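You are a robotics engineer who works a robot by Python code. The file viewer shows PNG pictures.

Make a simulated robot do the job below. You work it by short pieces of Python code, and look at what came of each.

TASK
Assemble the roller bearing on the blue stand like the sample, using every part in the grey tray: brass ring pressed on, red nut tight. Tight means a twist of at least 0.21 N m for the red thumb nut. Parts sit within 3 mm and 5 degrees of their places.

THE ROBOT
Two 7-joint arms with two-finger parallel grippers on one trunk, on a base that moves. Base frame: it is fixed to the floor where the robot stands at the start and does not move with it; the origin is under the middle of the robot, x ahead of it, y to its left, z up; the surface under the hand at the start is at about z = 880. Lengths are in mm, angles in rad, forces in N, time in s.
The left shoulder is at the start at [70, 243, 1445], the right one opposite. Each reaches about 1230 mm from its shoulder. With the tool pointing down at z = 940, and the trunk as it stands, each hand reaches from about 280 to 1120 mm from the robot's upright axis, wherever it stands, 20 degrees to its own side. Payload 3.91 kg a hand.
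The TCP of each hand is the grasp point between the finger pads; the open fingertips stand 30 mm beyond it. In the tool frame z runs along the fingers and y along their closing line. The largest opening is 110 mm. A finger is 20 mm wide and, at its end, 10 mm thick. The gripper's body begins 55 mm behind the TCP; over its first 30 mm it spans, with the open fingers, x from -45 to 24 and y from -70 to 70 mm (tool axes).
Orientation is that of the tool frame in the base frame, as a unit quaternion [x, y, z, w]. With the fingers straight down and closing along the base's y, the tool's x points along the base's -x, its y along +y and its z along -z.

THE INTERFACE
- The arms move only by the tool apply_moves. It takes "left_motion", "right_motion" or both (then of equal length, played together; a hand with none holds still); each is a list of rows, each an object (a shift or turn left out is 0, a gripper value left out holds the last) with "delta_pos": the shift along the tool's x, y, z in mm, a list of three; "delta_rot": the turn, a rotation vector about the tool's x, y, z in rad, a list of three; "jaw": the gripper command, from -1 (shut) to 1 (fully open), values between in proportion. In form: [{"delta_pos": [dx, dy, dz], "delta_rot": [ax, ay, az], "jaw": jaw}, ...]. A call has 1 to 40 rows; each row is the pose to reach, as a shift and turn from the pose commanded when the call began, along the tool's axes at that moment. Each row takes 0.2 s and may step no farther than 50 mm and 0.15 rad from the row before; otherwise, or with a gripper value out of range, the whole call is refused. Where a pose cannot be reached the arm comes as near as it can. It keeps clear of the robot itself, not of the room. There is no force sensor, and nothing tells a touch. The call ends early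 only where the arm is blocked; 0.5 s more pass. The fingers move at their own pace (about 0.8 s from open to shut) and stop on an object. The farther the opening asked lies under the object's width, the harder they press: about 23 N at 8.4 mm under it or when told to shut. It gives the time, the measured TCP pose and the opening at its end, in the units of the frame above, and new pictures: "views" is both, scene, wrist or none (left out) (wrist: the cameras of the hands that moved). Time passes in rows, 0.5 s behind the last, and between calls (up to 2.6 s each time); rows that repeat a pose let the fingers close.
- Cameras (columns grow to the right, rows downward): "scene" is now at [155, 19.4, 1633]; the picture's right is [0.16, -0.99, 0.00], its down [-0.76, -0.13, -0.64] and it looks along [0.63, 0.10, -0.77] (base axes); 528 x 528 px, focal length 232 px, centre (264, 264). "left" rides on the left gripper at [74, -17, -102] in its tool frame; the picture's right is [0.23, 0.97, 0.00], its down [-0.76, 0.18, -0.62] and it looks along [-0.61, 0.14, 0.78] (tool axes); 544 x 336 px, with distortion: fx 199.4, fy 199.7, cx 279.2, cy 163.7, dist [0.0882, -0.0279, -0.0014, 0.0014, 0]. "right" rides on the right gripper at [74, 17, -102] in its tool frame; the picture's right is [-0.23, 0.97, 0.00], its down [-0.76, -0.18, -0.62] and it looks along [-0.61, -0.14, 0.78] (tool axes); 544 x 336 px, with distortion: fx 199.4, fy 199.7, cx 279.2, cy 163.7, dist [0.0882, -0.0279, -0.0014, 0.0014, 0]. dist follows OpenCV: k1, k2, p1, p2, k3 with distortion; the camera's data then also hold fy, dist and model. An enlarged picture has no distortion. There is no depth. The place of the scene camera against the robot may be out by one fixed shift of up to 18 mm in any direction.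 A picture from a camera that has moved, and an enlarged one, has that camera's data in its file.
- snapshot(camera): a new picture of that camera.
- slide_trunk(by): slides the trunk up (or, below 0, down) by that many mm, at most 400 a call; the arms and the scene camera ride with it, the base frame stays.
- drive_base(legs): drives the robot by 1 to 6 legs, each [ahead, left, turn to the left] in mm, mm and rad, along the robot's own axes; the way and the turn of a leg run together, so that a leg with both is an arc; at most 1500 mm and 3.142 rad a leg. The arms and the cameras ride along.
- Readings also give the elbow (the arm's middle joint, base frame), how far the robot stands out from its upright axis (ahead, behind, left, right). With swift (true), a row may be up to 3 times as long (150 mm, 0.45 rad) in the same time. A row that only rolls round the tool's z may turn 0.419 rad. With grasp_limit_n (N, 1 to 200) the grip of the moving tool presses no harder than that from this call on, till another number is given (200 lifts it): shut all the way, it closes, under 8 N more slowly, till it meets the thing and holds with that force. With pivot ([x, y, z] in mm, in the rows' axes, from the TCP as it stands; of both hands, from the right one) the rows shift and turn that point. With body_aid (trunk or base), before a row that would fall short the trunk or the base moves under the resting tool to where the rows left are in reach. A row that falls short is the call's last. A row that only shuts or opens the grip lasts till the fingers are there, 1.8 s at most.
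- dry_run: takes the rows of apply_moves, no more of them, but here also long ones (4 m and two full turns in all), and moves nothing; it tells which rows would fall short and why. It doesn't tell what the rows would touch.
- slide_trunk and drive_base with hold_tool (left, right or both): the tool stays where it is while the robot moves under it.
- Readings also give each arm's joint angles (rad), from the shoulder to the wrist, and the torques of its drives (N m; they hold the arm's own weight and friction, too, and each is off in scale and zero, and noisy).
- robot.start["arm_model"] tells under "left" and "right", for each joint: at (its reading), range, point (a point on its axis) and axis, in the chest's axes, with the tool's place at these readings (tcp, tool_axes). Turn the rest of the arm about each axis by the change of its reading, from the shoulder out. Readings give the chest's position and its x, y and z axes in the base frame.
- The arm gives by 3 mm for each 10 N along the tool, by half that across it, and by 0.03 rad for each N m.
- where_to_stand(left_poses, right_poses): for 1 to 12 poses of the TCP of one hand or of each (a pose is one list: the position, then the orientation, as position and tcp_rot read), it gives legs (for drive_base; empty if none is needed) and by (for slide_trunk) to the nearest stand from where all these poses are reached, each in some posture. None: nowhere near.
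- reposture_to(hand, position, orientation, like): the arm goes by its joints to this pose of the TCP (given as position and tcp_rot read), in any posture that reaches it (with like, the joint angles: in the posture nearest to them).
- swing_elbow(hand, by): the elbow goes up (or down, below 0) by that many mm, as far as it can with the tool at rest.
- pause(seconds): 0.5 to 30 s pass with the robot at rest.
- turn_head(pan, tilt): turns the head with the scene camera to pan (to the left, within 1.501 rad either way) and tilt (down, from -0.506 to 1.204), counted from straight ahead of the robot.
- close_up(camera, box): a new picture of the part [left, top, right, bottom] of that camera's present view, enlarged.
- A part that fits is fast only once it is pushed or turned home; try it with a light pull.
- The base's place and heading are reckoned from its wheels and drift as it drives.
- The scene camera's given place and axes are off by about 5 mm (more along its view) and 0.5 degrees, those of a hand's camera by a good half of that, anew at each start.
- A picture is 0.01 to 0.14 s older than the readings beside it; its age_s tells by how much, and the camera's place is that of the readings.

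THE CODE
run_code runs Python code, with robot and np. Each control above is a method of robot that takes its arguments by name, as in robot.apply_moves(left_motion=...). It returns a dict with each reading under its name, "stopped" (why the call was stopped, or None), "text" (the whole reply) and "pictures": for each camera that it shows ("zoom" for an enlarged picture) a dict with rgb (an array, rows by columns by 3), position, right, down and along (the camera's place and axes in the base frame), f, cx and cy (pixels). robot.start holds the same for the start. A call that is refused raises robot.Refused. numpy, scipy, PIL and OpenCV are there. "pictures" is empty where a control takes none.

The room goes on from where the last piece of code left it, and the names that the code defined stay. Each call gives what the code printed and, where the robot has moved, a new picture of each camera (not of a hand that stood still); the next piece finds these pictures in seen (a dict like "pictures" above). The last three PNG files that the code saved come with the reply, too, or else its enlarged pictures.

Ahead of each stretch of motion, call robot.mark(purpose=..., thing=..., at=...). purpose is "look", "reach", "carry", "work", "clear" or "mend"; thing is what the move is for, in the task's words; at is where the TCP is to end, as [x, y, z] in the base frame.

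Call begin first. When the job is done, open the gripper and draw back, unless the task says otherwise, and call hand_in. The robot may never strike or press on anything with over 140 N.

Request:
begin()

```text
The code runs in /workdir/runs/start0.
time: 0.0
left_position: [719.3, 467.1, 1149.2]
left_tcp_rot: [0.0, 1.0, 0.0, -0.001]
left_width: 110.0
left_joint angles: [0.833, 1.119, -0.827, 1.861, 1.293, -1.703, 0.606]
left_joint torques: [27.27, 24.49, 19.74, 3.34, 0.69, 0.25, 0.53]
left_elbow: [277.9, 717.9, 1288.4]
right_position: [730.3, -121.2, 1235.3]
right_tcp_rot: [0.0, 1.0, 0.0, -0.001]
right_width: 109.8
right_joint angles: [2.253, 0.414, -2.512, 1.922, 2.082, -0.86, 1.014]
right_joint torques: [37.78, -1.97, 22.52, -10.11, -0.17, 0.11, 0.33]
right_elbow: [479.1, -439.1, 1738.6]
trunk travel left (down, up): [-890.0, 50.0]
robot x, y, heading: [-1.1, 3.1, 0.002]
stands out: [797.0, 270.0, 816.0, 527.0]
chest position: [13.2, 3.5, 1444.5]
chest axes: [[1.0, 0.0, -0.0091], [0.0, 1.0, -0.0026], [0.0091, 0.0026, 1.0]]
head pan, tilt: [0.166, 0.866]
at 0 s; pictures: scene, right, left
```

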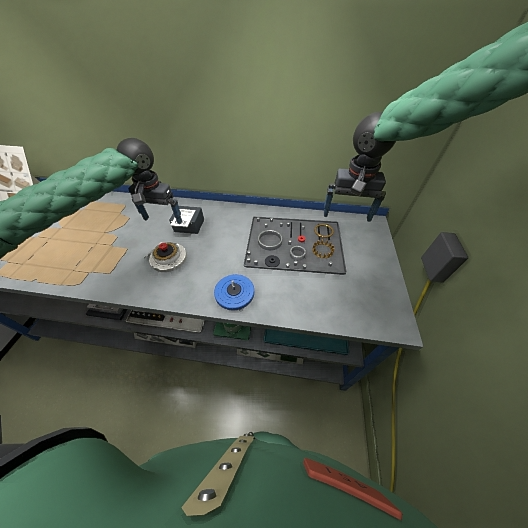

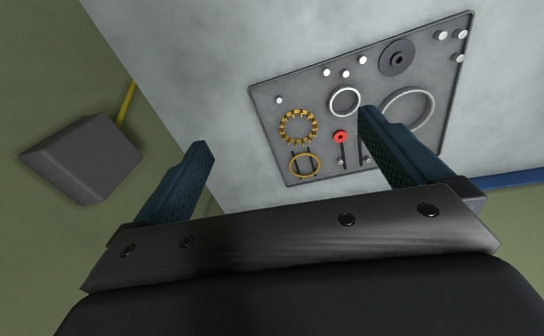

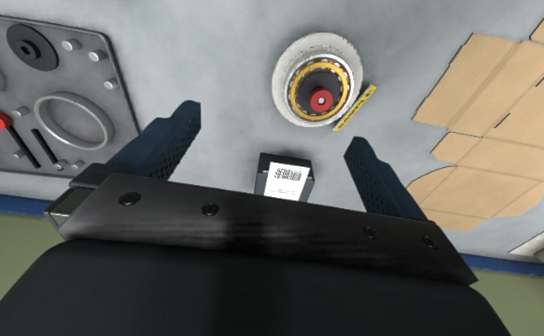

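```python
from PIL import Image
import os
print(robot.start.keys())
for k,v in robot.start['pictures'].items():
    print(k,{a:b for a,b in v.items() if a!='rgb'})
def save(p,name):
    Image.fromarray(np.asarray(p['rgb']).astype(np.uint8)).save(name)
a=robot.close_up(camera='scene',box=[240,195,350,305]); save(a['pictures']['zoom'],'a.png')
print(a['text'])
b=robot.close_up(camera='scene',box=[205,262,265,322]); save(b['pictures']['zoom'],'b.png')
c=robot.close_up(camera='scene',box=[135,222,200,287]); save(c['pictures']['zoom'],'c.png')
print({k:v for k,v in a['pictures']['zoom'].items() if k!='rgb'}, a['pictures']['zoom']['rgb'].shape)
print(robot.start['arm_model'])
```

```text
dict_keys(['stopped', 'text', 'time', 'left_position', 'left_tcp_rot', 'left_width', 'left_joint angles', 'left_joint torques', 'left_elbow', 'right_position', 'right_tcp_rot', 'right_width', 'right_joint angles', 'right_joint torques', 'right_elbow', 'trunk travel left (down, up)', 'robot x, y, heading', 'stands out', 'chest position', 'chest axes', 'head pan, tilt', 'pictures', 'arm_model'])
scene {'position': array([ 155. ,   19.4, 1633. ]), 'right': array([ 0.1648, -0.9863,  0.0011]), 'down': array([-0.7567, -0.1271, -0.6412]), 'along': array([ 0.6326,  0.1048, -0.7673]), 'f': 231.8, 'cx': 264.0, 'cy': 264.0, 'age_s': 0.045}
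right {'position': array([ 657.1, -101.8, 1337.9]), 'right': array([2.269e-01, 9.739e-01, 2.000e-04]), 'down': array([ 0.7628, -0.1778,  0.6218]), 'along': array([ 0.6056, -0.1409, -0.7832]), 'f': 199.4, 'cx': 279.2, 'cy': 163.7, 'fy': 199.7, 'dist': array([ 0.0882, -0.0279, -0.0014,  0.0014,  0.    ]), 'model': 'radial', 'age_s': 0.024}
left {'position': array([ 645.6,  450.1, 1251.1]), 'right': array([-2.271e-01,  9.738e-01,  1.000e-04]), 'down': array([0.762 , 0.1777, 0.6229]), 'along': array([ 0.6066,  0.1415, -0.7823]), 'f': 199.4, 'cx': 279.2, 'cy': 163.7, 'fy': 199.7, 'dist': array([ 0.0882, -0.0279, -0.0014,  0.0014,  0.    ]), 'model': 'radial', 'age_s': 0.045}
4.80 times; it has an f, cx and cy of its own
{'position': array([ 155. ,   19.4, 1633. ]), 'right': array([ 0.1648, -0.9863,  0.0011]), 'down': array([-0.7567, -0.1271, -0.6412]), 'along': array([ 0.6326,  0.1048, -0.7673]), 'f': 1112.8, 'cx': 115.2, 'cy': 331.2, 'age_s': 0.045} (528, 528, 3)
{'left': {'at': [0.83235, 1.11963, -0.82641, 1.86017, 1.29364, -1.70292, 0.60528], 'range': [[-1.15192, 2.96706], [-0.40143, 2.56563], [-2.56563, 2.56563], [0.03491, 2.51327], [-2.86234, 2.86234], [-2.00713, 2.00713], [-3.00197, 3.00197]], 'point': [[56.8, 152.1, 1.7], [56.8, 238.7, 1.9], [109.5, 384.8, -44.8], [267.7, 713.9, -151.6], [419.1, 652.3, -138.4], [695.1, 460.7, -89.9], [696.0, 460.9, -144.9]], 'axis': [[0.0, -1.0, -0.0026], [0.6664, -0.0019, 0.7456], [-0.3251, -0.9007, 0.2882], [-0.0356, -0.2929, -0.9555], [-0.8129, 0.5646, -0.1428], [-0.5688, -0.8224, -0.0132], [-0.0167, -0.0044, 0.9999]], 'slides': [False, False, False, False, False, False, False], 'tcp': [698.2, 461.5, -279.9], 'tool_axes': [[-0.9999, -0.0001, -0.0167], [-0.0002, 1.0, 0.0044], [0.0167, 0.0044, -0.9999]]}, 'right': {'at': [2.25357, 0.41294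, -2.51153, 1.92196, 2.08305, -0.86027, 1.01316], 'range': [[-1.15192, 2.96706], [-0.40143, 2.56563], [-2.56563, 2.56563], [0.03491, 2.51327], [-2.86234, 2.86234], [-2.00713, 2.00713], [-3.00197, 3.00197]], 'point': [[56.8, -159.7, 0.9], [56.8, -246.3, 0.6], [171.2, -311.6, 95.3], [464.1, -444.0, 298.6], [563.5, -347.9, 210.4], [703.5, -128.5, -7.5], [704.4, -128.2, -62.5]], 'axis': [[0.0, -1.0, -0.0026], [0.638, 0.002, -0.7701], [0.7054, -0.4028, 0.5833], [-0.1262, 0.7384, 0.6625], [0.4124, 0.6464, -0.6419], [0.8483, -0.5294, 0.0118], [0.0171, 0.0051, -0.9998]], 'slides': [False, False, False, False, False, False, False], 'tcp': [706.7, -127.5, -197.5], 'tool_axes': [[-0.9999, 0.0003, -0.0171], [0.0002, 1.0, 0.0051], [0.0171, 0.0051, -0.9998]]}}
at 0 s; pictures: a.png, b.png, c.png
```

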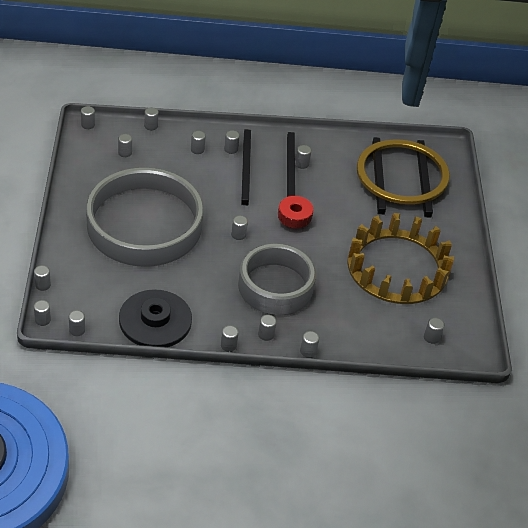

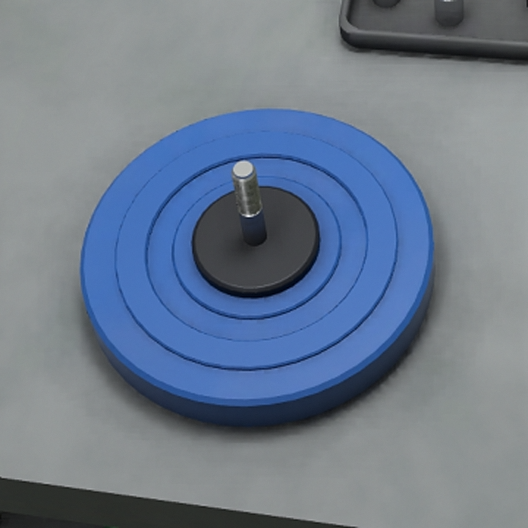

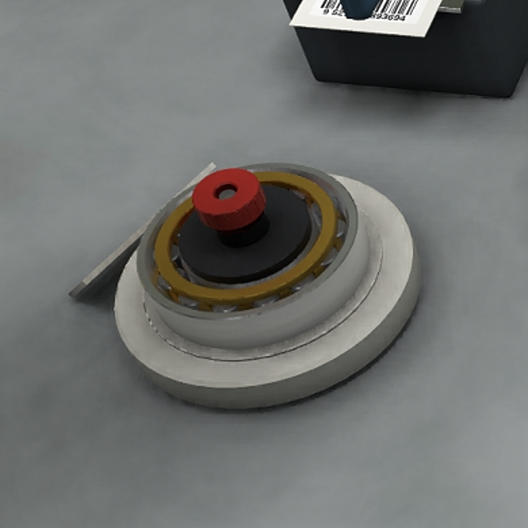

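```python
a=robot.close_up(camera='left',box=[262,22,382,142]); save(a['pictures']['zoom'],'a.png'); print(a['text'],a['pictures']['zoom']['rgb'].shape)
b=robot.close_up(camera='right',box=[245,60,385,195]); save(b['pictures']['zoom'],'b.png'); print(b['text'],b['pictures']['zoom']['rgb'].shape)
c=robot.close_up(camera='right',box=[345,0,485,140]); save(c['pictures']['zoom'],'c.png')
```

```text
2.89 times; it has an f, cx and cy of its own (333, 544, 3)
2.52 times; it has an f, cx and cy of its own (333, 544, 3)
at 0 s; pictures: a.png, b.png, c.png
```

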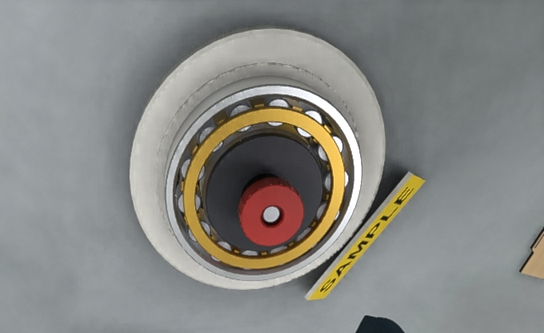

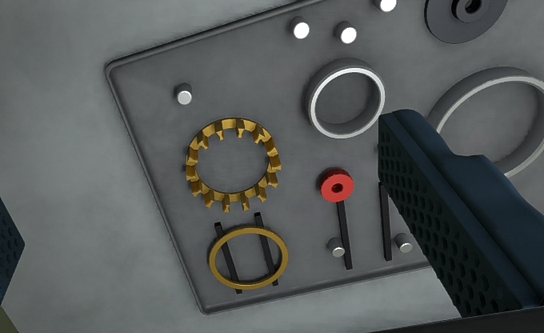

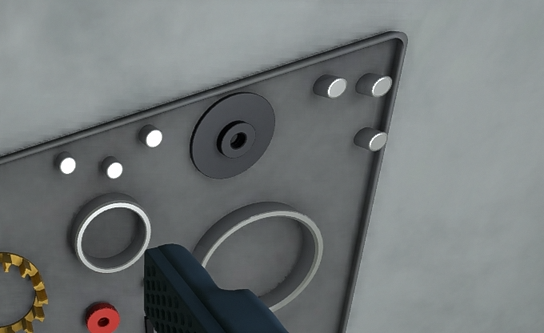

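```python
import cv2
from scipy.spatial.transform import Rotation as Rot
def zoom(cam,box,name=None,scale=2):
    r=robot.close_up(camera=cam,box=[int(round(x)) for x in box]); p=r['pictures']['zoom']
    if name:
        im=Image.fromarray(np.asarray(p['rgb']).astype(np.uint8))
        if scale!=1: im=im.resize((int(im.width*scale),int(im.height*scale)),Image.LANCZOS)
        im.save(name)
    return p
Z={}
Z['samp_l']=zoom('left',[275,55,366,111+20],'a.png')
Z['samp_s']=zoom('scene',[145,232,189,276],'b.png')
Z['cage_s']=zoom('scene',[300,215,344,259+4],'c.png')
for k in Z: print(k,Z[k]['f'],Z[k]['cx'],Z[k]['cy'],Z[k]['rgb'].shape)
```

```text
samp_l 897.3 89.8 476.5 (333, 544, 3)
samp_s 2782.0 1428.0 384.0 (528, 528, 3)
cage_s 2550.2 -374.0 539.0 (528, 528, 3)
at 0 s; pictures: a.png, b.png, c.png
```

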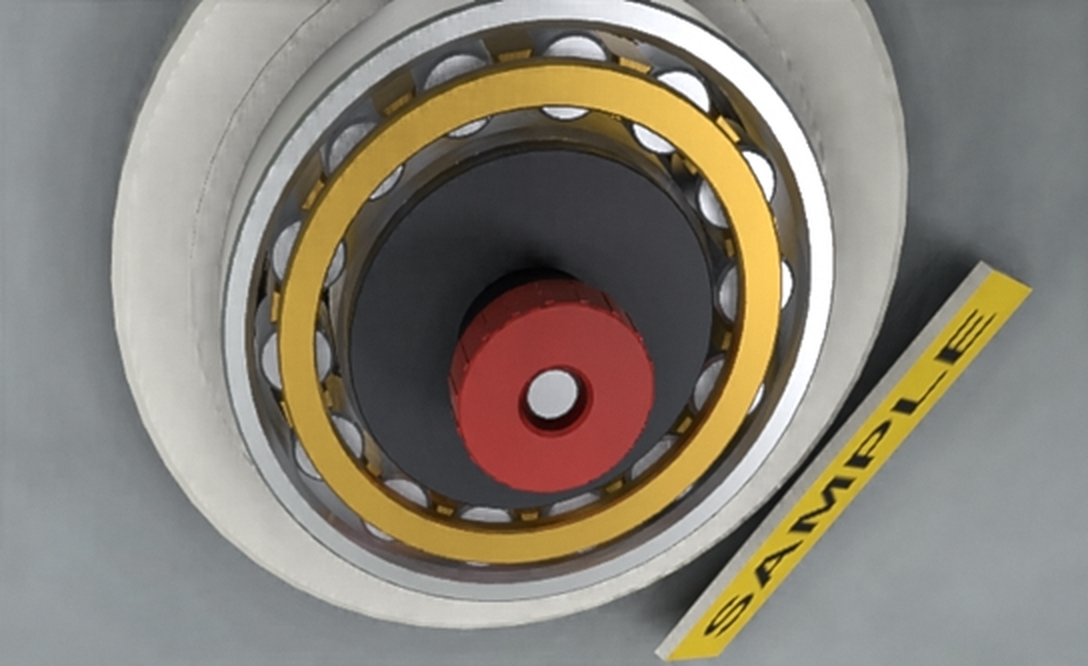

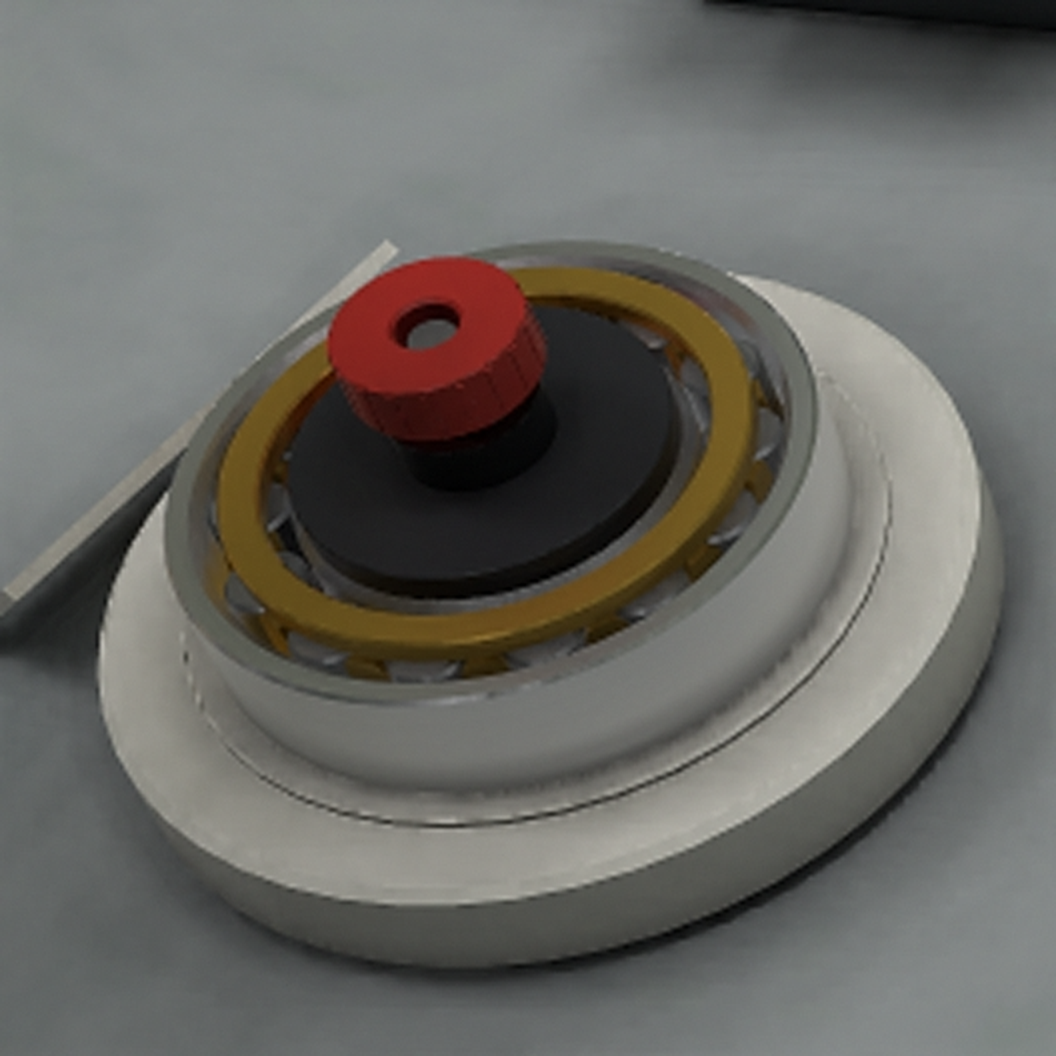

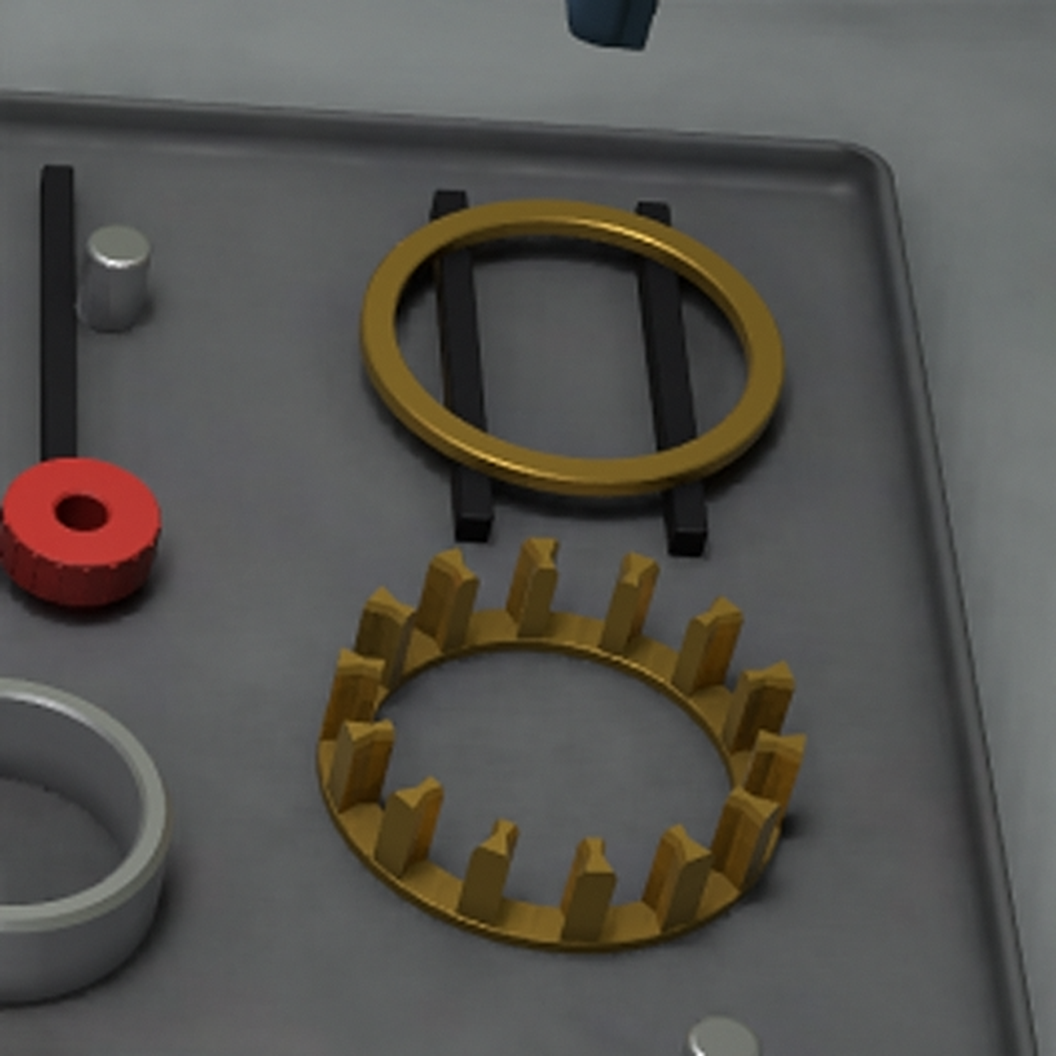

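```python
def ray(p,u,v):
    x=(u-p['cx'])/p['f']; y=(v-p['cy'])/p.get('fy',p['f'])
    if 'dist' in p and p['dist'] is not None and np.any(p['dist']):
        K=np.array([[p['f'],0,p['cx']],[0,p.get('fy',p['f']),p['cy']],[0,0,1.]])
        x,y=cv2.undistortPoints(np.array([[[u,v]]],float),K,np.array(p['dist'],float))[0,0]
    d=x*np.array(p['right'])+y*np.array(p['down'])+np.array(p['along'])
    return np.array(p['position'],float),d/np.linalg.norm(d)
def onz(p,u,v,z):
    o,d=ray(p,u,v); return o+d*(z-o[2])/d[2]
def proj(p,X):
    X=np.atleast_2d(X)-np.array(p['position'])
    x=X@np.array(p['right']); y=X@np.array(p['down']); z=X@np.array(p['along'])
    x=x/z;y=y/z
    if 'dist' in p and p['dist'] is not None:
        k1,k2,p1,p2,k3=p['dist']; r2=x*x+y*y; s=1+k1*r2+k2*r2*r2+k3*r2**3
        x,y=x*s+2*p1*x*y+p2*(r2+2*x*x), y*s+p1*(r2+2*y*y)+2*p2*x*y
    return np.stack([p['cx']+p['f']*x,p['cy']+p.get('fy',p['f'])*y],1)
def tri(obs):
    A=np.zeros((3,3));b=np.zeros(3)
    for p,u,v in obs:
        o,d=ray(p,u,v);M=np.eye(3)-np.outer(d,d);A+=M;b+=M@o
    X=np.linalg.solve(A,b)
    return X,[float(np.linalg.norm(np.cross(X-ray(p,u,v)[0],ray(p,u,v)[1]))) for p,u,v in obs]
Z['tl_s']=zoom('scene',[243,212,301,270],'a.png')
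Z['tr_s']=zoom('scene',[284,222,342,280],'b.png')
Z['stand_s']=zoom('scene',[211,268,257,314],'c.png')
for k in Z: print(k,{a:b for a,b in Z[k].items() if a!='rgb'})
```

```text
samp_l {'position': array([ 645.6,  450.1, 1251.1]), 'right': array([-2.271e-01,  9.738e-01,  1.000e-04]), 'down': array([0.762 , 0.1777, 0.6229]), 'along': array([ 0.6066,  0.1415, -0.7823]), 'f': 897.3, 'cx': 89.8, 'cy': 476.5, 'age_s': 0.045}
samp_s {'position': array([ 155. ,   19.4, 1633. ]), 'right': array([ 0.1648, -0.9863,  0.0011]), 'down': array([-0.7567, -0.1271, -0.6412]), 'along': array([ 0.6326,  0.1048, -0.7673]), 'f': 2782.0, 'cx': 1428.0, 'cy': 384.0, 'age_s': 0.045}
cage_s {'position': array([ 155. ,   19.4, 1633. ]), 'right': array([ 0.1648, -0.9863,  0.0011]), 'down': array([-0.7567, -0.1271, -0.6412]), 'along': array([ 0.6326,  0.1048, -0.7673]), 'f': 2550.2, 'cx': -374.0, 'cy': 539.0, 'age_s': 0.045}
tl_s {'position': array([ 155. ,   19.4, 1633. ]), 'right': array([ 0.1648, -0.9863,  0.0011]), 'down': array([-0.7567, -0.1271, -0.6412]), 'along': array([ 0.6326,  0.1048, -0.7673]), 'f': 2110.5, 'cx': 191.2, 'cy': 473.4, 'age_s': 0.045}
tr_s {'position': array([ 155. ,   19.4, 1633. ]), 'right': array([ 0.1648, -0.9863,  0.0011]), 'down': array([-0.7567, -0.1271, -0.6412]), 'along': array([ 0.6326,  0.1048, -0.7673]), 'f': 2110.5, 'cx': -182.1, 'cy': 382.3, 'age_s': 0.045}
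stand_s {'position': array([ 155. ,   19.4, 1633. ]), 'right': array([ 0.1648, -0.9863,  0.0011]), 'down': array([-0.7567, -0.1271, -0.6412]), 'along': array([ 0.6326,  0.1048, -0.7673]), 'f': 2661.1, 'cx': 608.3, 'cy': -45.9, 'age_s': 0.045}
at 0 s; pictures: a.png, b.png, c.png
```

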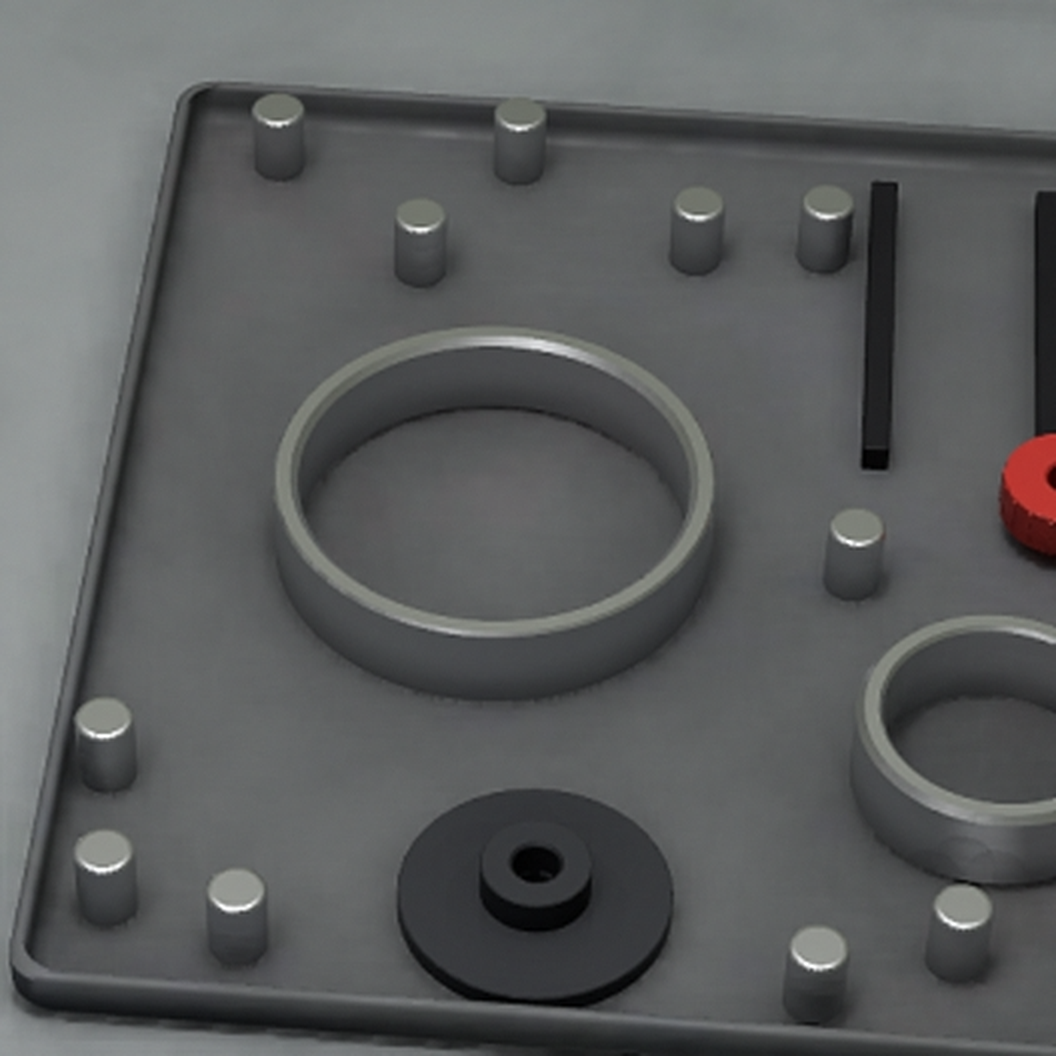

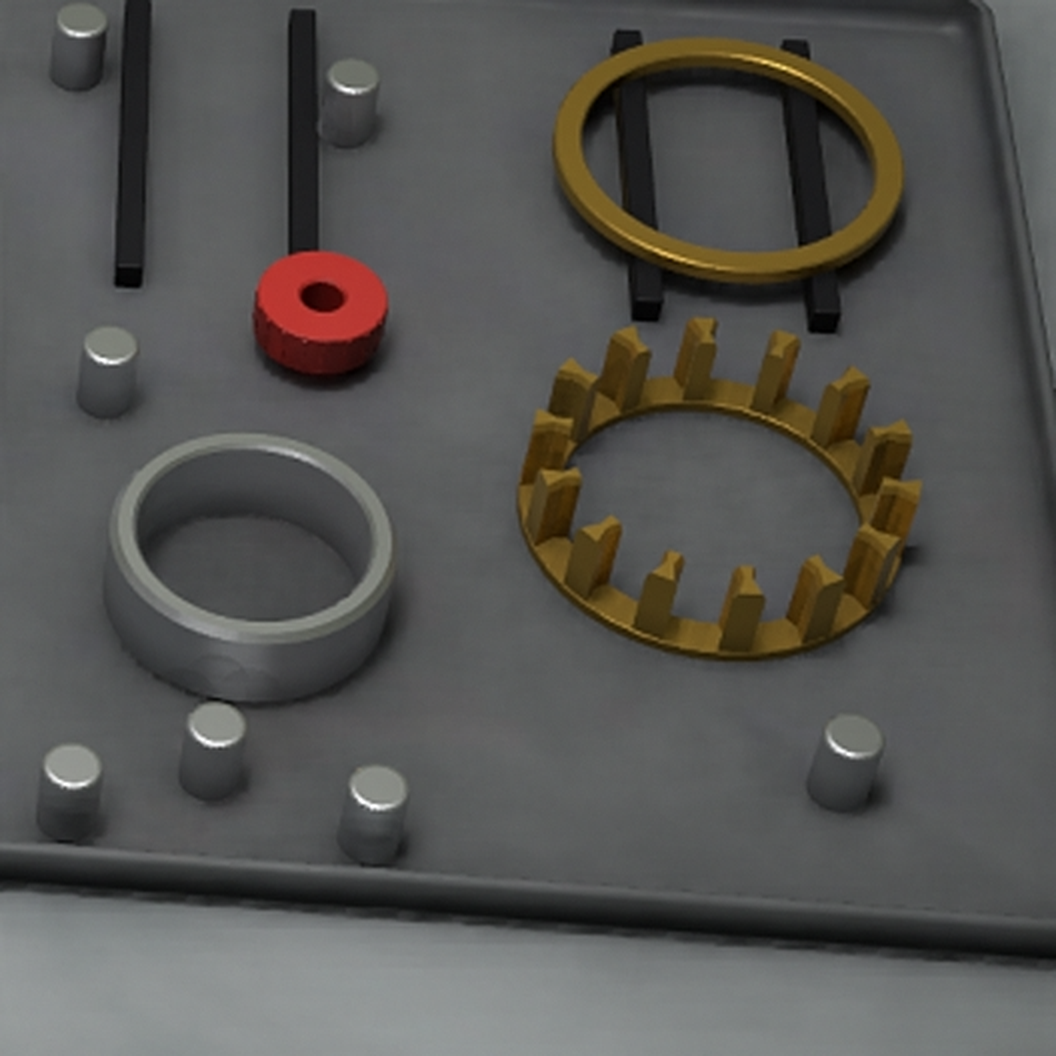

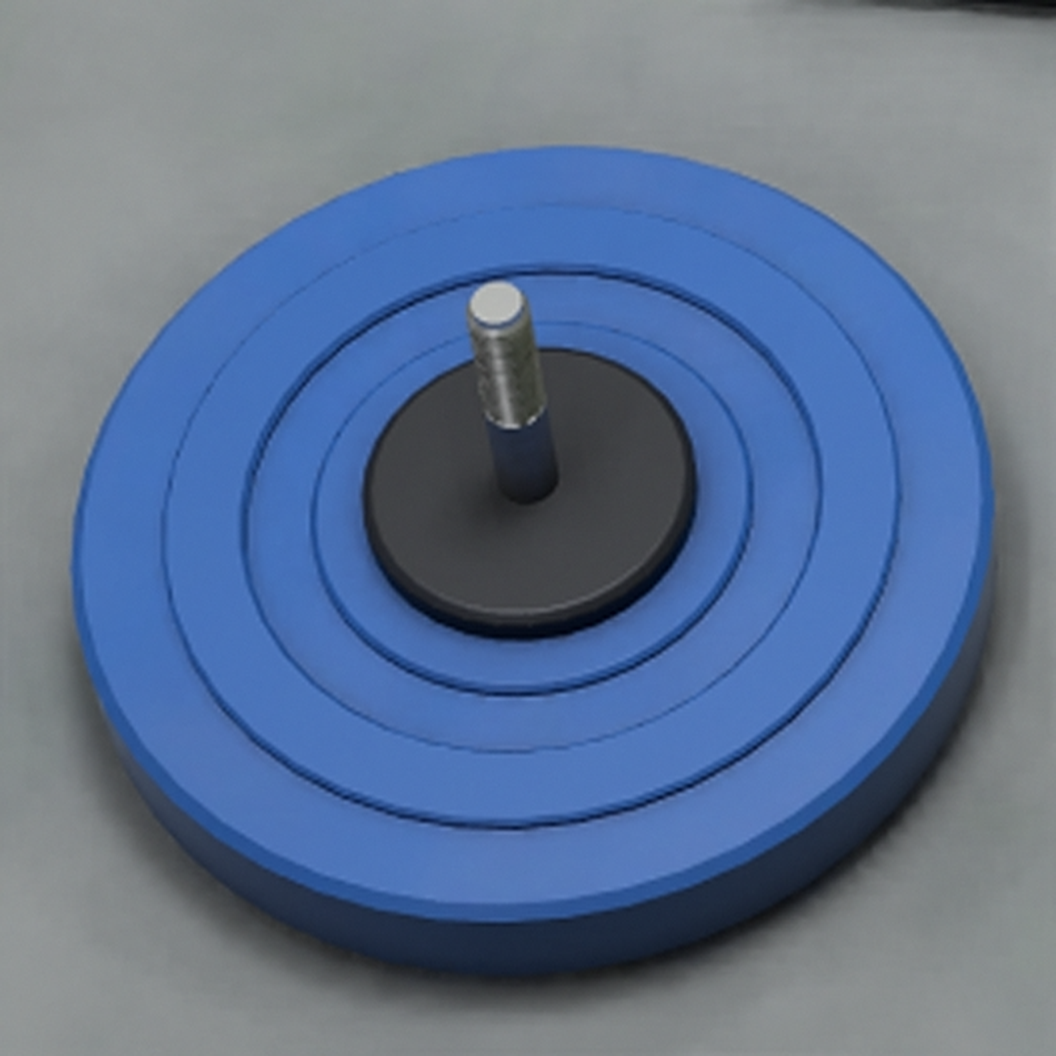

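```python
Z['cage_r']=zoom('right',[255,100,345,155],'a.png')
Z['inner_r']=zoom('right',[305,55,395,125],'b.png')
Z['outer_l']=zoom('left',[0,10,150,180],'c.png')
```

```text
at 0 s; pictures: a.png, b.png, c.png
```

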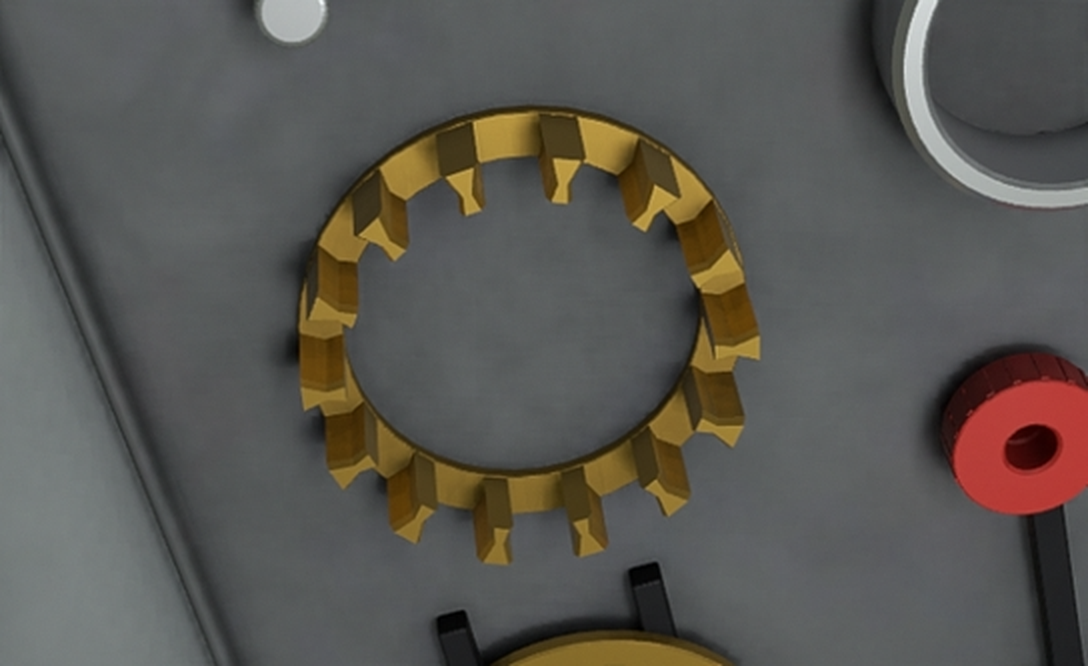

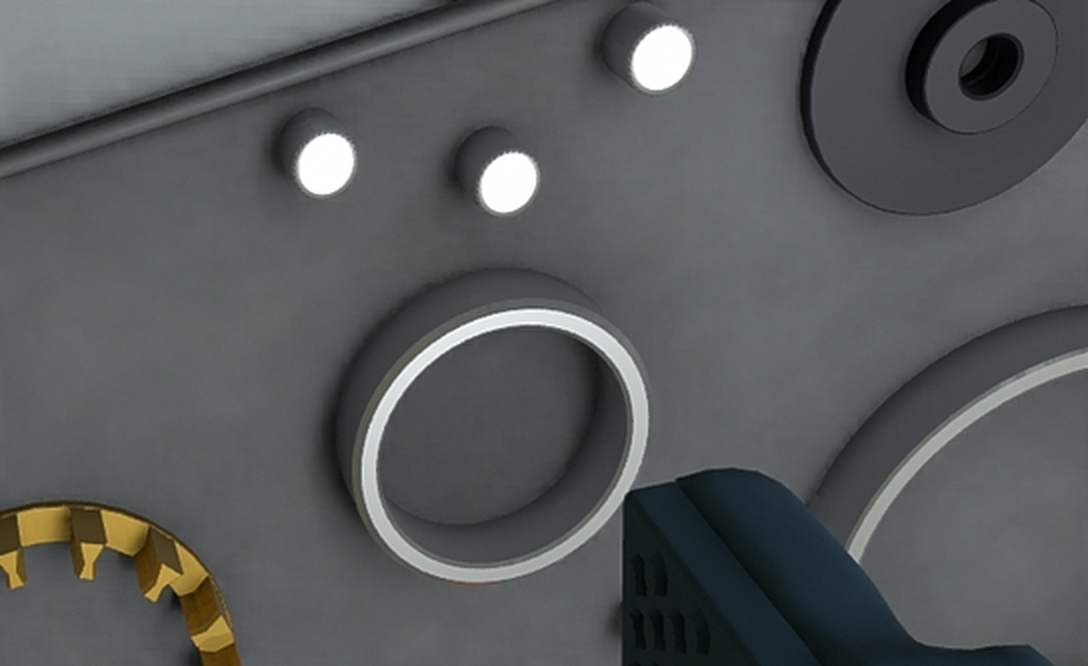

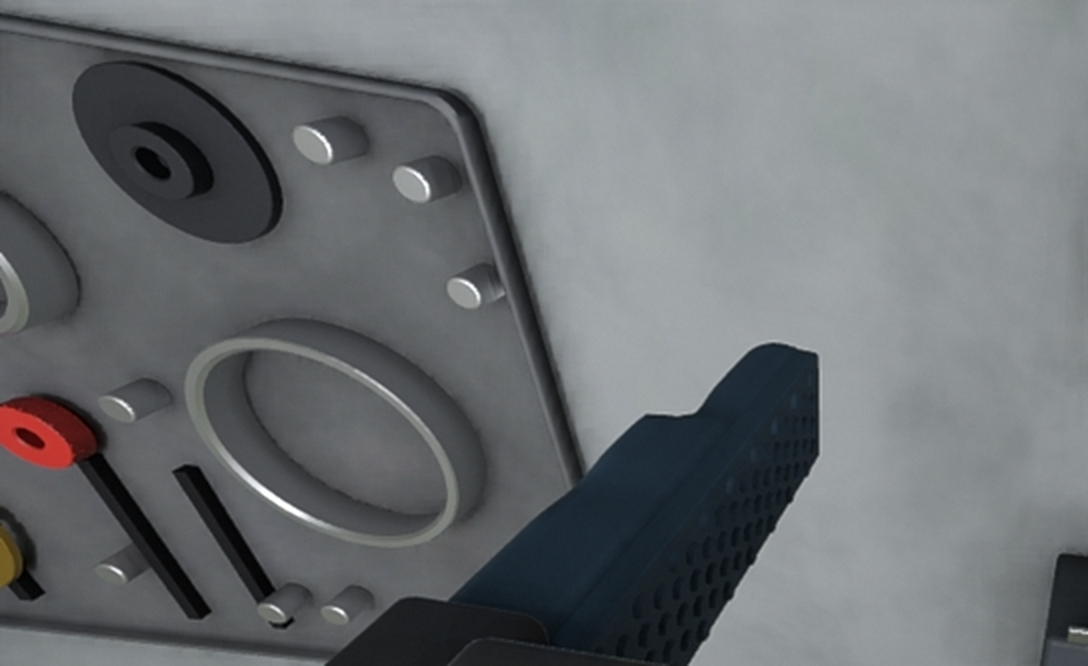

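```python
Z['c_r']=zoom('right',[405,10,495,75],'a.png')
Z['d_r']=zoom('right',[280,120,400,195],'b.png')
h=lambda u,v:(u/2,v/2)
S=Z['tl_s'];L=Z['outer_l'];T=Z['tr_s']
for s,l in [((236,889),(313,145)),((103,849),(411,183)),((104,718),(464,292)),((857,526),(115,407)),((828,201),(272,611)),((699,203),(334,612)),((537,864),(153,163))]:
    print(tri([(S,*h(*s)),(L,*h(*l))]))
R_=Z['inner_r']
for s,l in [((378,787),(325,164)),((216,723),(508,182)),((72,765),(662,58))]:
    print(tri([(T,*h(*s)),(R_,*h(*l))]))
print(tri([(R_,*h(991,66)),(L,*h(153,163))]))
print(tri([(Z['cage_r'],*h(1033,447)),(L,*h(30,437))]),tri([(Z['cage_r'],*h(1033,447)),(T,*h(323,296))]))
print(tri([(Z['samp_l'],*h(553,400)),(Z['samp_s'],*h(426,326))]))
```

```text
(array([775.95737915, 156.24038729, 894.7096996 ]), [0.6038052411104285, 0.6038052411104738])
(array([782.07950549, 188.9586125 , 895.25117864]), [0.3274641735357994, 0.3274641735358895])
(array([823.62597042, 197.48328099, 894.50933681]), [0.4416148845989155, 0.441614884598819])
(array([917.31523534,  26.24146197, 895.62308133]), [0.3478295727706586, 0.34782957277069987])
(array([1039.98403916,   45.5286991 ,  894.5486317 ]), [0.03803974663813836, 0.03803974663794898])
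(array([1032.58190145,   79.42683572,  895.06814907]), [0.19164379166757184, 0.19164379166756726])
(array([798.71009798,  89.25957795, 890.55433392]), [0.6534642784192911, 0.6534642784193323])
(array([785.29501178, -40.45170129, 899.50518038]), [7.103450161699422, 7.103450161699489])
(array([796.37516205,  -3.21038815, 902.50839452]), [6.978114814705413, 6.978114814705481])
(array([778.70658897,  27.89741544, 902.79309279]), [7.131928513031232, 7.131928513031211])
(array([797.02777087,  99.87156747, 902.41995165]), [2.518004244079635, 2.518004244079617])
(array([941.5696399 , -12.84246221, 903.62494744]), [2.8266708363511404, 2.8266708363514126]) (array([936.4371653 , -19.01776112, 908.00088681]), [7.037732841881644, 7.037732841881663])
(array([745.96491998, 539.23078231, 950.33887057]), [0.2646480845705397, 0.2646480845705454])
at 0 s; pictures: a.png, b.png
```

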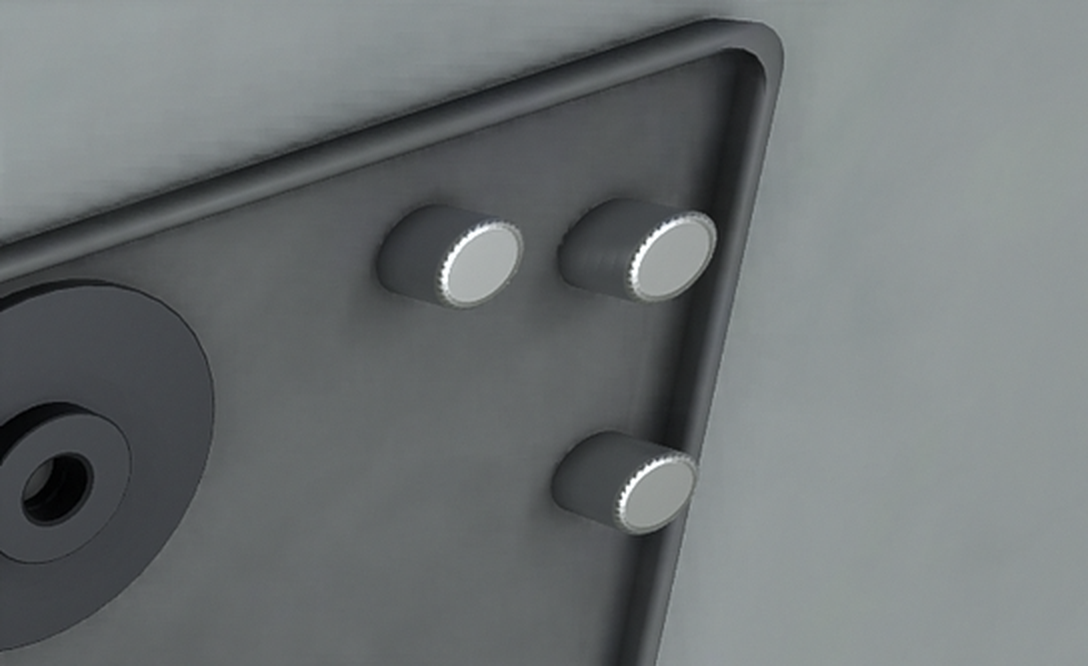

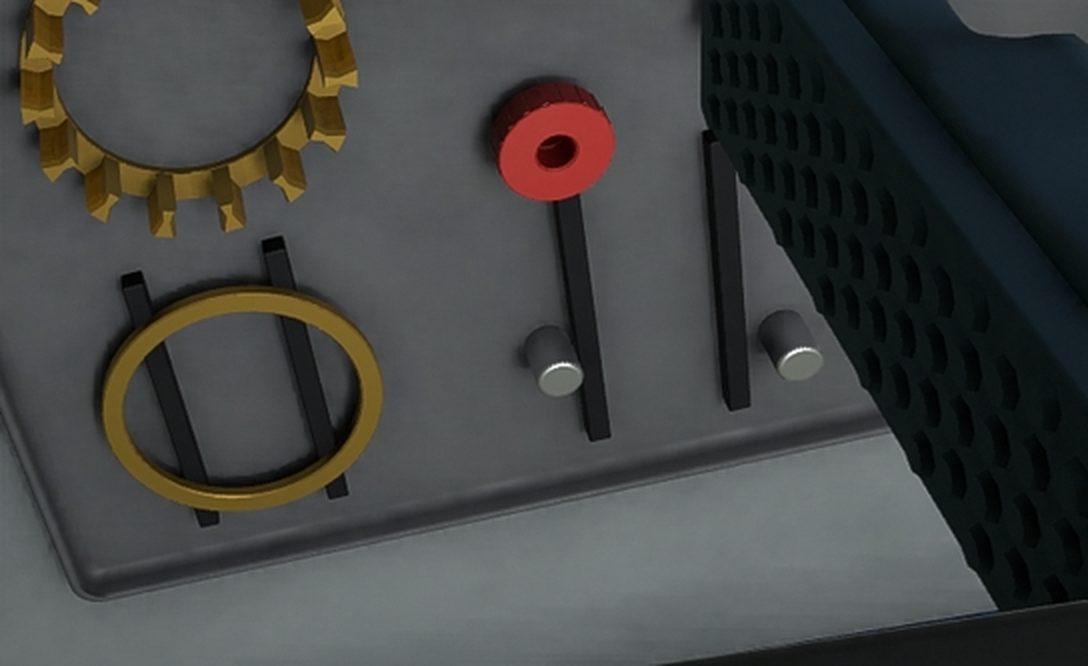

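```python
from scipy.optimize import least_squares
def adj(p,dx):
    q=dict(p); R=Rot.from_rotvec(dx[3:6]).as_matrix()
    q['position']=np.array(p['position'],float)+dx[:3]
    for k in('right','down','along'): q[k]=R@np.array(p[k],float)
    return q
OBS=[]
def ob(cam,key,d):
    for n,(u,v) in d.items(): OBS.append((cam,key,n,u/2,v/2))
ob('s','tl_s',{1:(278,109),2:(520,113),3:(421,215),4:(699,203),5:(828,201),7:(857,526),8:(104,718),9:(103,849),10:(236,889),11:(818,946),12:(962,906),'w':(537,864)})
ob('s','tr_s',{6:(353,75),11:(72,765),12:(216,723),13:(378,787),14:(853,736),'n':(323,296)})
ob('s','samp_s',{'sn':(426,326)})
ob('r','c_r',{10:(482,264),9:(672,256),8:(658,492),'w':(58,489)})
ob('r','d_r',{6:(561,377),5:(800,363),'n':(557,151)})
ob('r','inner_r',{13:(325,164),12:(508,182),11:(662,58)})
ob('r','cage_r',{14:(292,12)})
ob('l','outer_l',{10:(313,145),9:(411,183),8:(464,292),7:(115,407),6:(112,573),5:(272,611),4:(334,612),'w':(153,163),'n':(30,437)})
ob('l','samp_l',{'sn':(553,400)})
def unpack(x):
    cams={'s':x[0:6],'r':x[6:12],'l':x[12:18]}; zr=x[18]
    P={i+1:np.array([x[19+2*i],x[20+2*i],zr]) for i in range(14)}
    P['w']=x[47:50];P['n']=x[50:53];P['sn']=x[53:56]
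    return cams,P
def res(x):
    cams,P=unpack(x); r=[]
    for cam,key,n,u,v in OBS:
        r+=list((proj(adj(Z[key],cams[cam]),P[n])[0]-[u,v])/0.7)
    r+=list(cams['s'][:3]/10)+list(cams['s'][3:]/0.007)
    for c in 'rl': r+=list(cams[c][:3]/2.5)+list(cams[c][3:]/0.005)
    return np.array(r)
x0=np.zeros(56);x0[18]=900;x0[19:47:2]=850;x0[47:]=[800,100,895,940,-13,900,745,540,950]
sol=least_squares(res,x0,x_scale='jac');cams0,P0=unpack(sol.x)
np.set_printoptions(precision=3,suppress=True,linewidth=150)
print(cams0,sol.cost); 
for k in P0: print(k,P0[k])
print(np.sqrt(np.diag(np.linalg.inv(sol.jac.T@sol.jac)))[:22])
```

```text
{'s': array([13.5  ,  6.811,  2.386,  0.   ,  0.006,  0.002]), 'r': array([-1.335, -1.275, -2.01 , -0.004, -0.001,  0.001]), 'l': array([ 0.491,  0.849,  1.861,  0.   , -0.004,  0.   ])} 9.43806460054033
1 [1047.492  203.238  904.344]
2 [1056.695  138.868  904.344]
3 [1011.329  158.399  904.344]
4 [1028.028   86.991  904.344]
5 [1034.725   53.675  904.344]
6 [1024.268  -17.934  904.344]
7 [915.108  34.385 904.344]
8 [822.317 203.125 904.344]
9 [781.857 194.605 904.344]
10 [775.625 162.661 904.344]
11 [780.449  30.275 904.344]
12 [797.837  -0.694 904.344]
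13 [785.42  -37.971 904.344]
14 [ 818.65  -143.034  904.344]
w [798.108  96.916 900.268]
n [943.11  -15.581 902.271]
sn [744.173 537.611 961.901]
[3.866 3.413 3.11  0.003 0.003 0.003 2.014 2.38  2.026 0.003 0.003 0.003 2.02  2.417 2.05  0.003 0.003 0.003 3.494 4.029 2.332 4.07 ]
at 0 s; pictures: none, as the robot has not moved
```

```python
from scipy.ndimage import map_coordinates, gaussian_filter
def circ(c,r,a0=0,a1=360,n=90):
    t=np.radians(np.linspace(a0,a1,n)); return np.stack([c[0]+r*np.cos(t),c[1]+r*np.sin(t),np.full(n,c[2])],1)
def overlay(p,curves,name,scale=2,pts=None,crop=None,gain=1.0):
    im=np.clip(np.asarray(p['rgb']).astype(float)*gain,0,255).astype(np.uint8)
    im=cv2.resize(im,None,fx=scale,fy=scale,interpolation=cv2.INTER_CUBIC)
    cols=[(255,0,0),(0,255,0),(0,255,255),(255,0,255),(255,255,0),(255,128,0),(255,255,255)]
    for i,c in enumerate(curves):
        uv=proj(p,c)*scale-0.5
        for u,v in uv:
            if abs(u)<5000 and abs(v)<5000: cv2.circle(im,(int(round(u*16)),int(round(v*16))),14,cols[i%7],-1,cv2.LINE_AA,4)
    if pts is not None:
        for u,v in pts: cv2.circle(im,(int(round((u*scale-.5)*16)),int(round((v*scale-.5)*16))),20,(255,255,0),-1,cv2.LINE_AA,4)
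    if crop: im=im[crop[1]:crop[3],crop[0]:crop[2]]
    Image.fromarray(im).save(name)
def circle_from_px(p,pts,z,s=2):
    X=np.array([onz(p,u/s,v/s,z) for u,v in pts])
    A=np.c_[2*X[:,:2],np.ones(len(X))];b=(X[:,:2]**2).sum(1)
    k=np.linalg.lstsq(A,b,rcond=None)[0]; r=np.sqrt(k[2]+k[0]**2+k[1]**2)
    return np.array([k[0],k[1],z]),r,np.abs(np.linalg.norm(X[:,:2]-k[:2],axis=1)-r).max()
def zfor(p,pt,c,r,s=2,zr=(860,980)):
    # height at which pixel's ray meets the cylinder (c,r): both solutions
    o,d=ray(p,pt[0]/s,pt[1]/s); e=o[:2]-c[:2]
    return [round(float(o[2]+t*d[2]),2) for t in np.real(np.roots([d[:2]@d[:2],2*e@d[:2],e@e-r*r]))]
Sc={k:adj(Z[k],cams0['s']) for k in Z if k.endswith('_s')}
S=Sc['tl_s'];T=Sc['tr_s'];ST=Sc['stand_s']
c,r,e=circle_from_px(S,[(276,482),(713,482),(497,327),(495,638)],904);print('outer OD',c,r,e,zfor(S,(495,697),c,r))
c2,r2,e=circle_from_px(S,[(299,482),(690,482),(497,349),(495,622)],904);print('outer ID',c2,r2,e,zfor(S,(495,407),c2,r2))
c,r,e=circle_from_px(T,[(111,530),(396,545),(245,433),(255,643)],904);print('inner OD',c,r,e,zfor(T,(245,699),c,r))
c2,r2,e=circle_from_px(T,[(135,530),(373,542),(245,446),(255,618)],904);print('inner ID',c2,r2,e,zfor(T,(240,514),c2,r2))
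c,r,e=circle_from_px(S,[(828,526),(885,526),(857,508),(857,546)],904);print('roller',c,r,e,zfor(S,(853,598),c,r))
c,r,e=circle_from_px(T,[(255,297),(388,300),(322,251),(322,346)],902);print('nut',c,r,e,zfor(T,(320,374),c,r))
c,r,e=circle_from_px(S,[(482,864),(592,864),(537,822),(537,907)],900);print('boss',c,r,e,zfor(S,(535,930),c,r))
for z in (886,888,890): print('washer',circle_from_px(S,[(398,897),(672,897),(537,789),(480,991)],z))
print('brass OD',circle_from_px(T,[(554,150),(904,170),(715,37),(745,273)],895),circle_from_px(T,[(582,150),(874,166),(715,57),(745,253)],895))
print('cage',circle_from_px(T,[(517,495),(740,655),(690,377),(600,606)],886),circle_from_px(T,[(690,403),(866,515),(570,447),(800,433)],886))
for z in (900,):
  print('stand top',circle_from_px(ST,[(84,560),(980,500),(560,150),(510,905)],z))
  print('o1',circle_from_px(ST,[(162,540),(900,500),(560,203),(510,828)],z))
  print('o2',circle_from_px(ST,[(244,540),(822,490),(555,270),(510,750)],z))
  print('o3',circle_from_px(ST,[(312,520),(752,490),(550,322),(520,693)],z))
c,r,e=circle_from_px(ST,[(84,560),(980,500),(560,150),(510,905)],900)
print(zfor(ST,(505,921),c,r+2),zfor(ST,(505,976),c,r+2))
for z in (904,906,908): print('disc',circle_from_px(ST,[(364,497),(695,470),(545,348),(520,620)],z))
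for z in (940,950,960,970): print(onz(ST,498/2,302/2,z))
```

```text
outer OD [917.776 124.671 904.   ] 54.502169099174296 0.45240888771338206 [765.93, 882.84]
outer ID [916.3   124.426 904.   ] 48.2502168263242 0.09635964377682882 [883.84, 974.21]
inner OD [857.564  -4.751 904.   ] 33.49961079351678 0.11153440828041283 [808.03, 884.0]
inner ID [859.255  -4.736 904.   ] 27.765262894604668 0.19058387801523935 [880.01, 937.81]
roller [915.406  34.602 904.   ] 6.794599839031949 0.20934898215414233 [872.58, 886.1]
nut [942.547 -15.522 902.   ] 16.68223987128332 0.23417879801078456 [859.93, 892.12]
boss [797.946  96.507 900.   ] 12.7569614126409 0.12102078518380921 [861.09, 891.66]
washer (array([801.23 ,  97.128, 886.   ]), np.float64(32.09187956532753), np.float64(0.23838399043798475))
washer (array([799.541,  96.939, 888.   ]), np.float64(32.006231137929575), np.float64(0.237747779215141))
washer (array([797.852,  96.75 , 890.   ]), np.float64(31.920582710518573), np.float64(0.2371115679812803))
brass OD (array([1021.614, -116.004,  895.   ]), np.float64(44.95294770864453), np.float64(0.14541280482982444)) (array([1021.211, -115.864,  895.   ]), np.float64(37.38770820166221), np.float64(0.008968909666386082))
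cage (array([ 901.476, -114.336,  886.   ]), np.float64(45.70918700660249), np.float64(1.4951165013622543)) (array([ 900.029, -113.967,  886.   ]), np.float64(37.96094652494993), np.float64(0.27766589642421025))
stand top (array([623.373, 216.552, 900.   ]), np.float64(73.2046711495783), np.float64(0.08872282153735966))
o1 (array([624.416, 217.074, 900.   ]), np.float64(60.563948418722966), np.float64(0.2601324394276219))
o2 (array([624.397, 216.856, 900.   ]), np.float64(46.99830774848855), np.float64(0.28250365520886334))
o3 (array([624.222, 217.018, 900.   ]), np.float64(36.05328768795257), np.float64(0.08173393151410835))
[642.38, 898.45] [620.83, 880.78]
disc (array([625.686, 217.442, 904.   ]), np.float64(26.75910641176431), np.float64(0.24650162741728465))
disc (array([624.436, 216.919, 906.   ]), np.float64(26.68593275244096), np.float64(0.24582756058386224))
disc (array([623.185, 216.396, 908.   ]), np.float64(26.612759093121706), np.float64(0.24515349375359463))
[635.524 221.487 940.   ]
[628.808 218.679 950.   ]
[622.092 215.871 960.   ]
[615.376 213.062 970.   ]
at 0 s; pictures: none, as the robot has not moved
```

```python
Z['fL']=zoom('right',[150,125,240,181],'a.png')
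Z['fR']=zoom('right',[330,95,420,151],'b.png')
SS=Sc['samp_s']; SL=adj(Z['samp_l'],cams0['l'])
# sample: concentric circles seen from two cameras
for z in (918,921,924,927):
    print(z,'outer s',circle_from_px(SS,[(164,520),(818,410),(570,240),(400,702),(620,640)],z)[:2],'l',circle_from_px(SL,[(221,330),(834,250),(490,600),(310,130),(700,540)],z)[:2])
    print(z,'brass s',circle_from_px(SS,[(218,510),(753,405),(560,267),(400,642)],z)[:2],'l',circle_from_px(SL,[(284,350),(781,260),(560,66),(490,564)],z)[:2])
for z in (924,927,930):
    print(z,'washer s',circle_from_px(SS,[(289,490),(671,410),(430,579),(600,321)],z)[:2],'l',circle_from_px(SL,[(353,330),(712,270),(550,153),(490,507)],z)[:2])
for z in (955,958,961):
    print(z,'nut s',circle_from_px(SS,[(328,345),(528,305),(450,256),(400,394)],z)[:2],'l',circle_from_px(SL,[(455,405),(654,385),(570,303),(540,492)],z)[:2])
sc=adj(robot.start['pictures']['scene'],cams0['s'])
print([onz(sc,u,v,880) for u,v in [(215,315),(420,344),(245,266),(345,273),(340,222),(253,217)]])
```

```text
918 outer s (array([752.942, 545.241, 918.   ]), np.float64(54.76346556267504)) l (array([748.323, 541.567, 918.   ]), np.float64(56.36375103271235))
918 brass s (array([755.255, 547.028, 918.   ]), np.float64(45.07701588354938)) l (array([748.454, 542.224, 918.   ]), np.float64(46.424976556827765))
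921 outer s (array([750.498, 543.071, 921.   ]), np.float64(54.53445311296064)) l (array([747.407, 540.755, 921.   ]), np.float64(55.85894195502574))
921 brass s (array([752.802, 544.85 , 921.   ]), np.float64(44.888510687119506)) l (array([747.537, 541.407, 921.   ]), np.float64(46.00918184537457))
924 outer s (array([748.054, 540.9  , 924.   ]), np.float64(54.30544066325361)) l (array([746.491, 539.944, 924.   ]), np.float64(55.354132877342494))
924 brass s (array([750.348, 542.672, 924.   ]), np.float64(44.70000549068889)) l (array([746.62 , 540.589, 924.   ]), np.float64(45.59338713392629))
927 outer s (array([745.61 , 538.729, 927.   ]), np.float64(54.07642821355028)) l (array([745.576, 539.132, 927.   ]), np.float64(54.84932379966535))
927 brass s (array([747.894, 540.494, 927.   ]), np.float64(44.511500294255555)) l (array([745.703, 539.772, 927.   ]), np.float64(45.17759242248435))
924 washer s (array([751.915, 544.671, 924.   ]), np.float64(32.099149197720756)) l (array([747.333, 541.251, 924.   ]), np.float64(33.10993181361497))
927 washer s (array([749.455, 542.484, 927.   ]), np.float64(31.96378329880564)) l (array([746.41 , 540.427, 927.   ]), np.float64(32.80798156577254))
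930 washer s (array([746.995, 540.298, 930.   ]), np.float64(31.828417399895574)) l (array([745.486, 539.604, 930.   ]), np.float64(32.50603131794299))
955 nut s (array([750.513, 542.636, 955.   ]), np.float64(16.32262188313782)) l (array([746.585, 539.829, 955.   ]), np.float64(16.70418657576302))
958 nut s (array([747.947, 540.359, 958.   ]), np.float64(16.250651202944777)) l (array([745.573, 538.934, 958.   ]), np.float64(16.53600150063353))
961 nut s (array([745.381, 538.082, 961.   ]), np.float64(16.17868052277579)) l (array([744.561, 538.039, 961.   ]), np.float64(16.367816425521273))
[array([521.431, 263.543, 880.   ]), array([ 533.037, -432.744,  880.   ]), array([759.979, 206.995, 880.   ]), array([ 792.24 , -204.956,  880.   ]), array([1114.213, -197.268,  880.   ]), array([1080.008,  236.87 ,  880.   ])]
at 0 s; pictures: a.png, b.png
```

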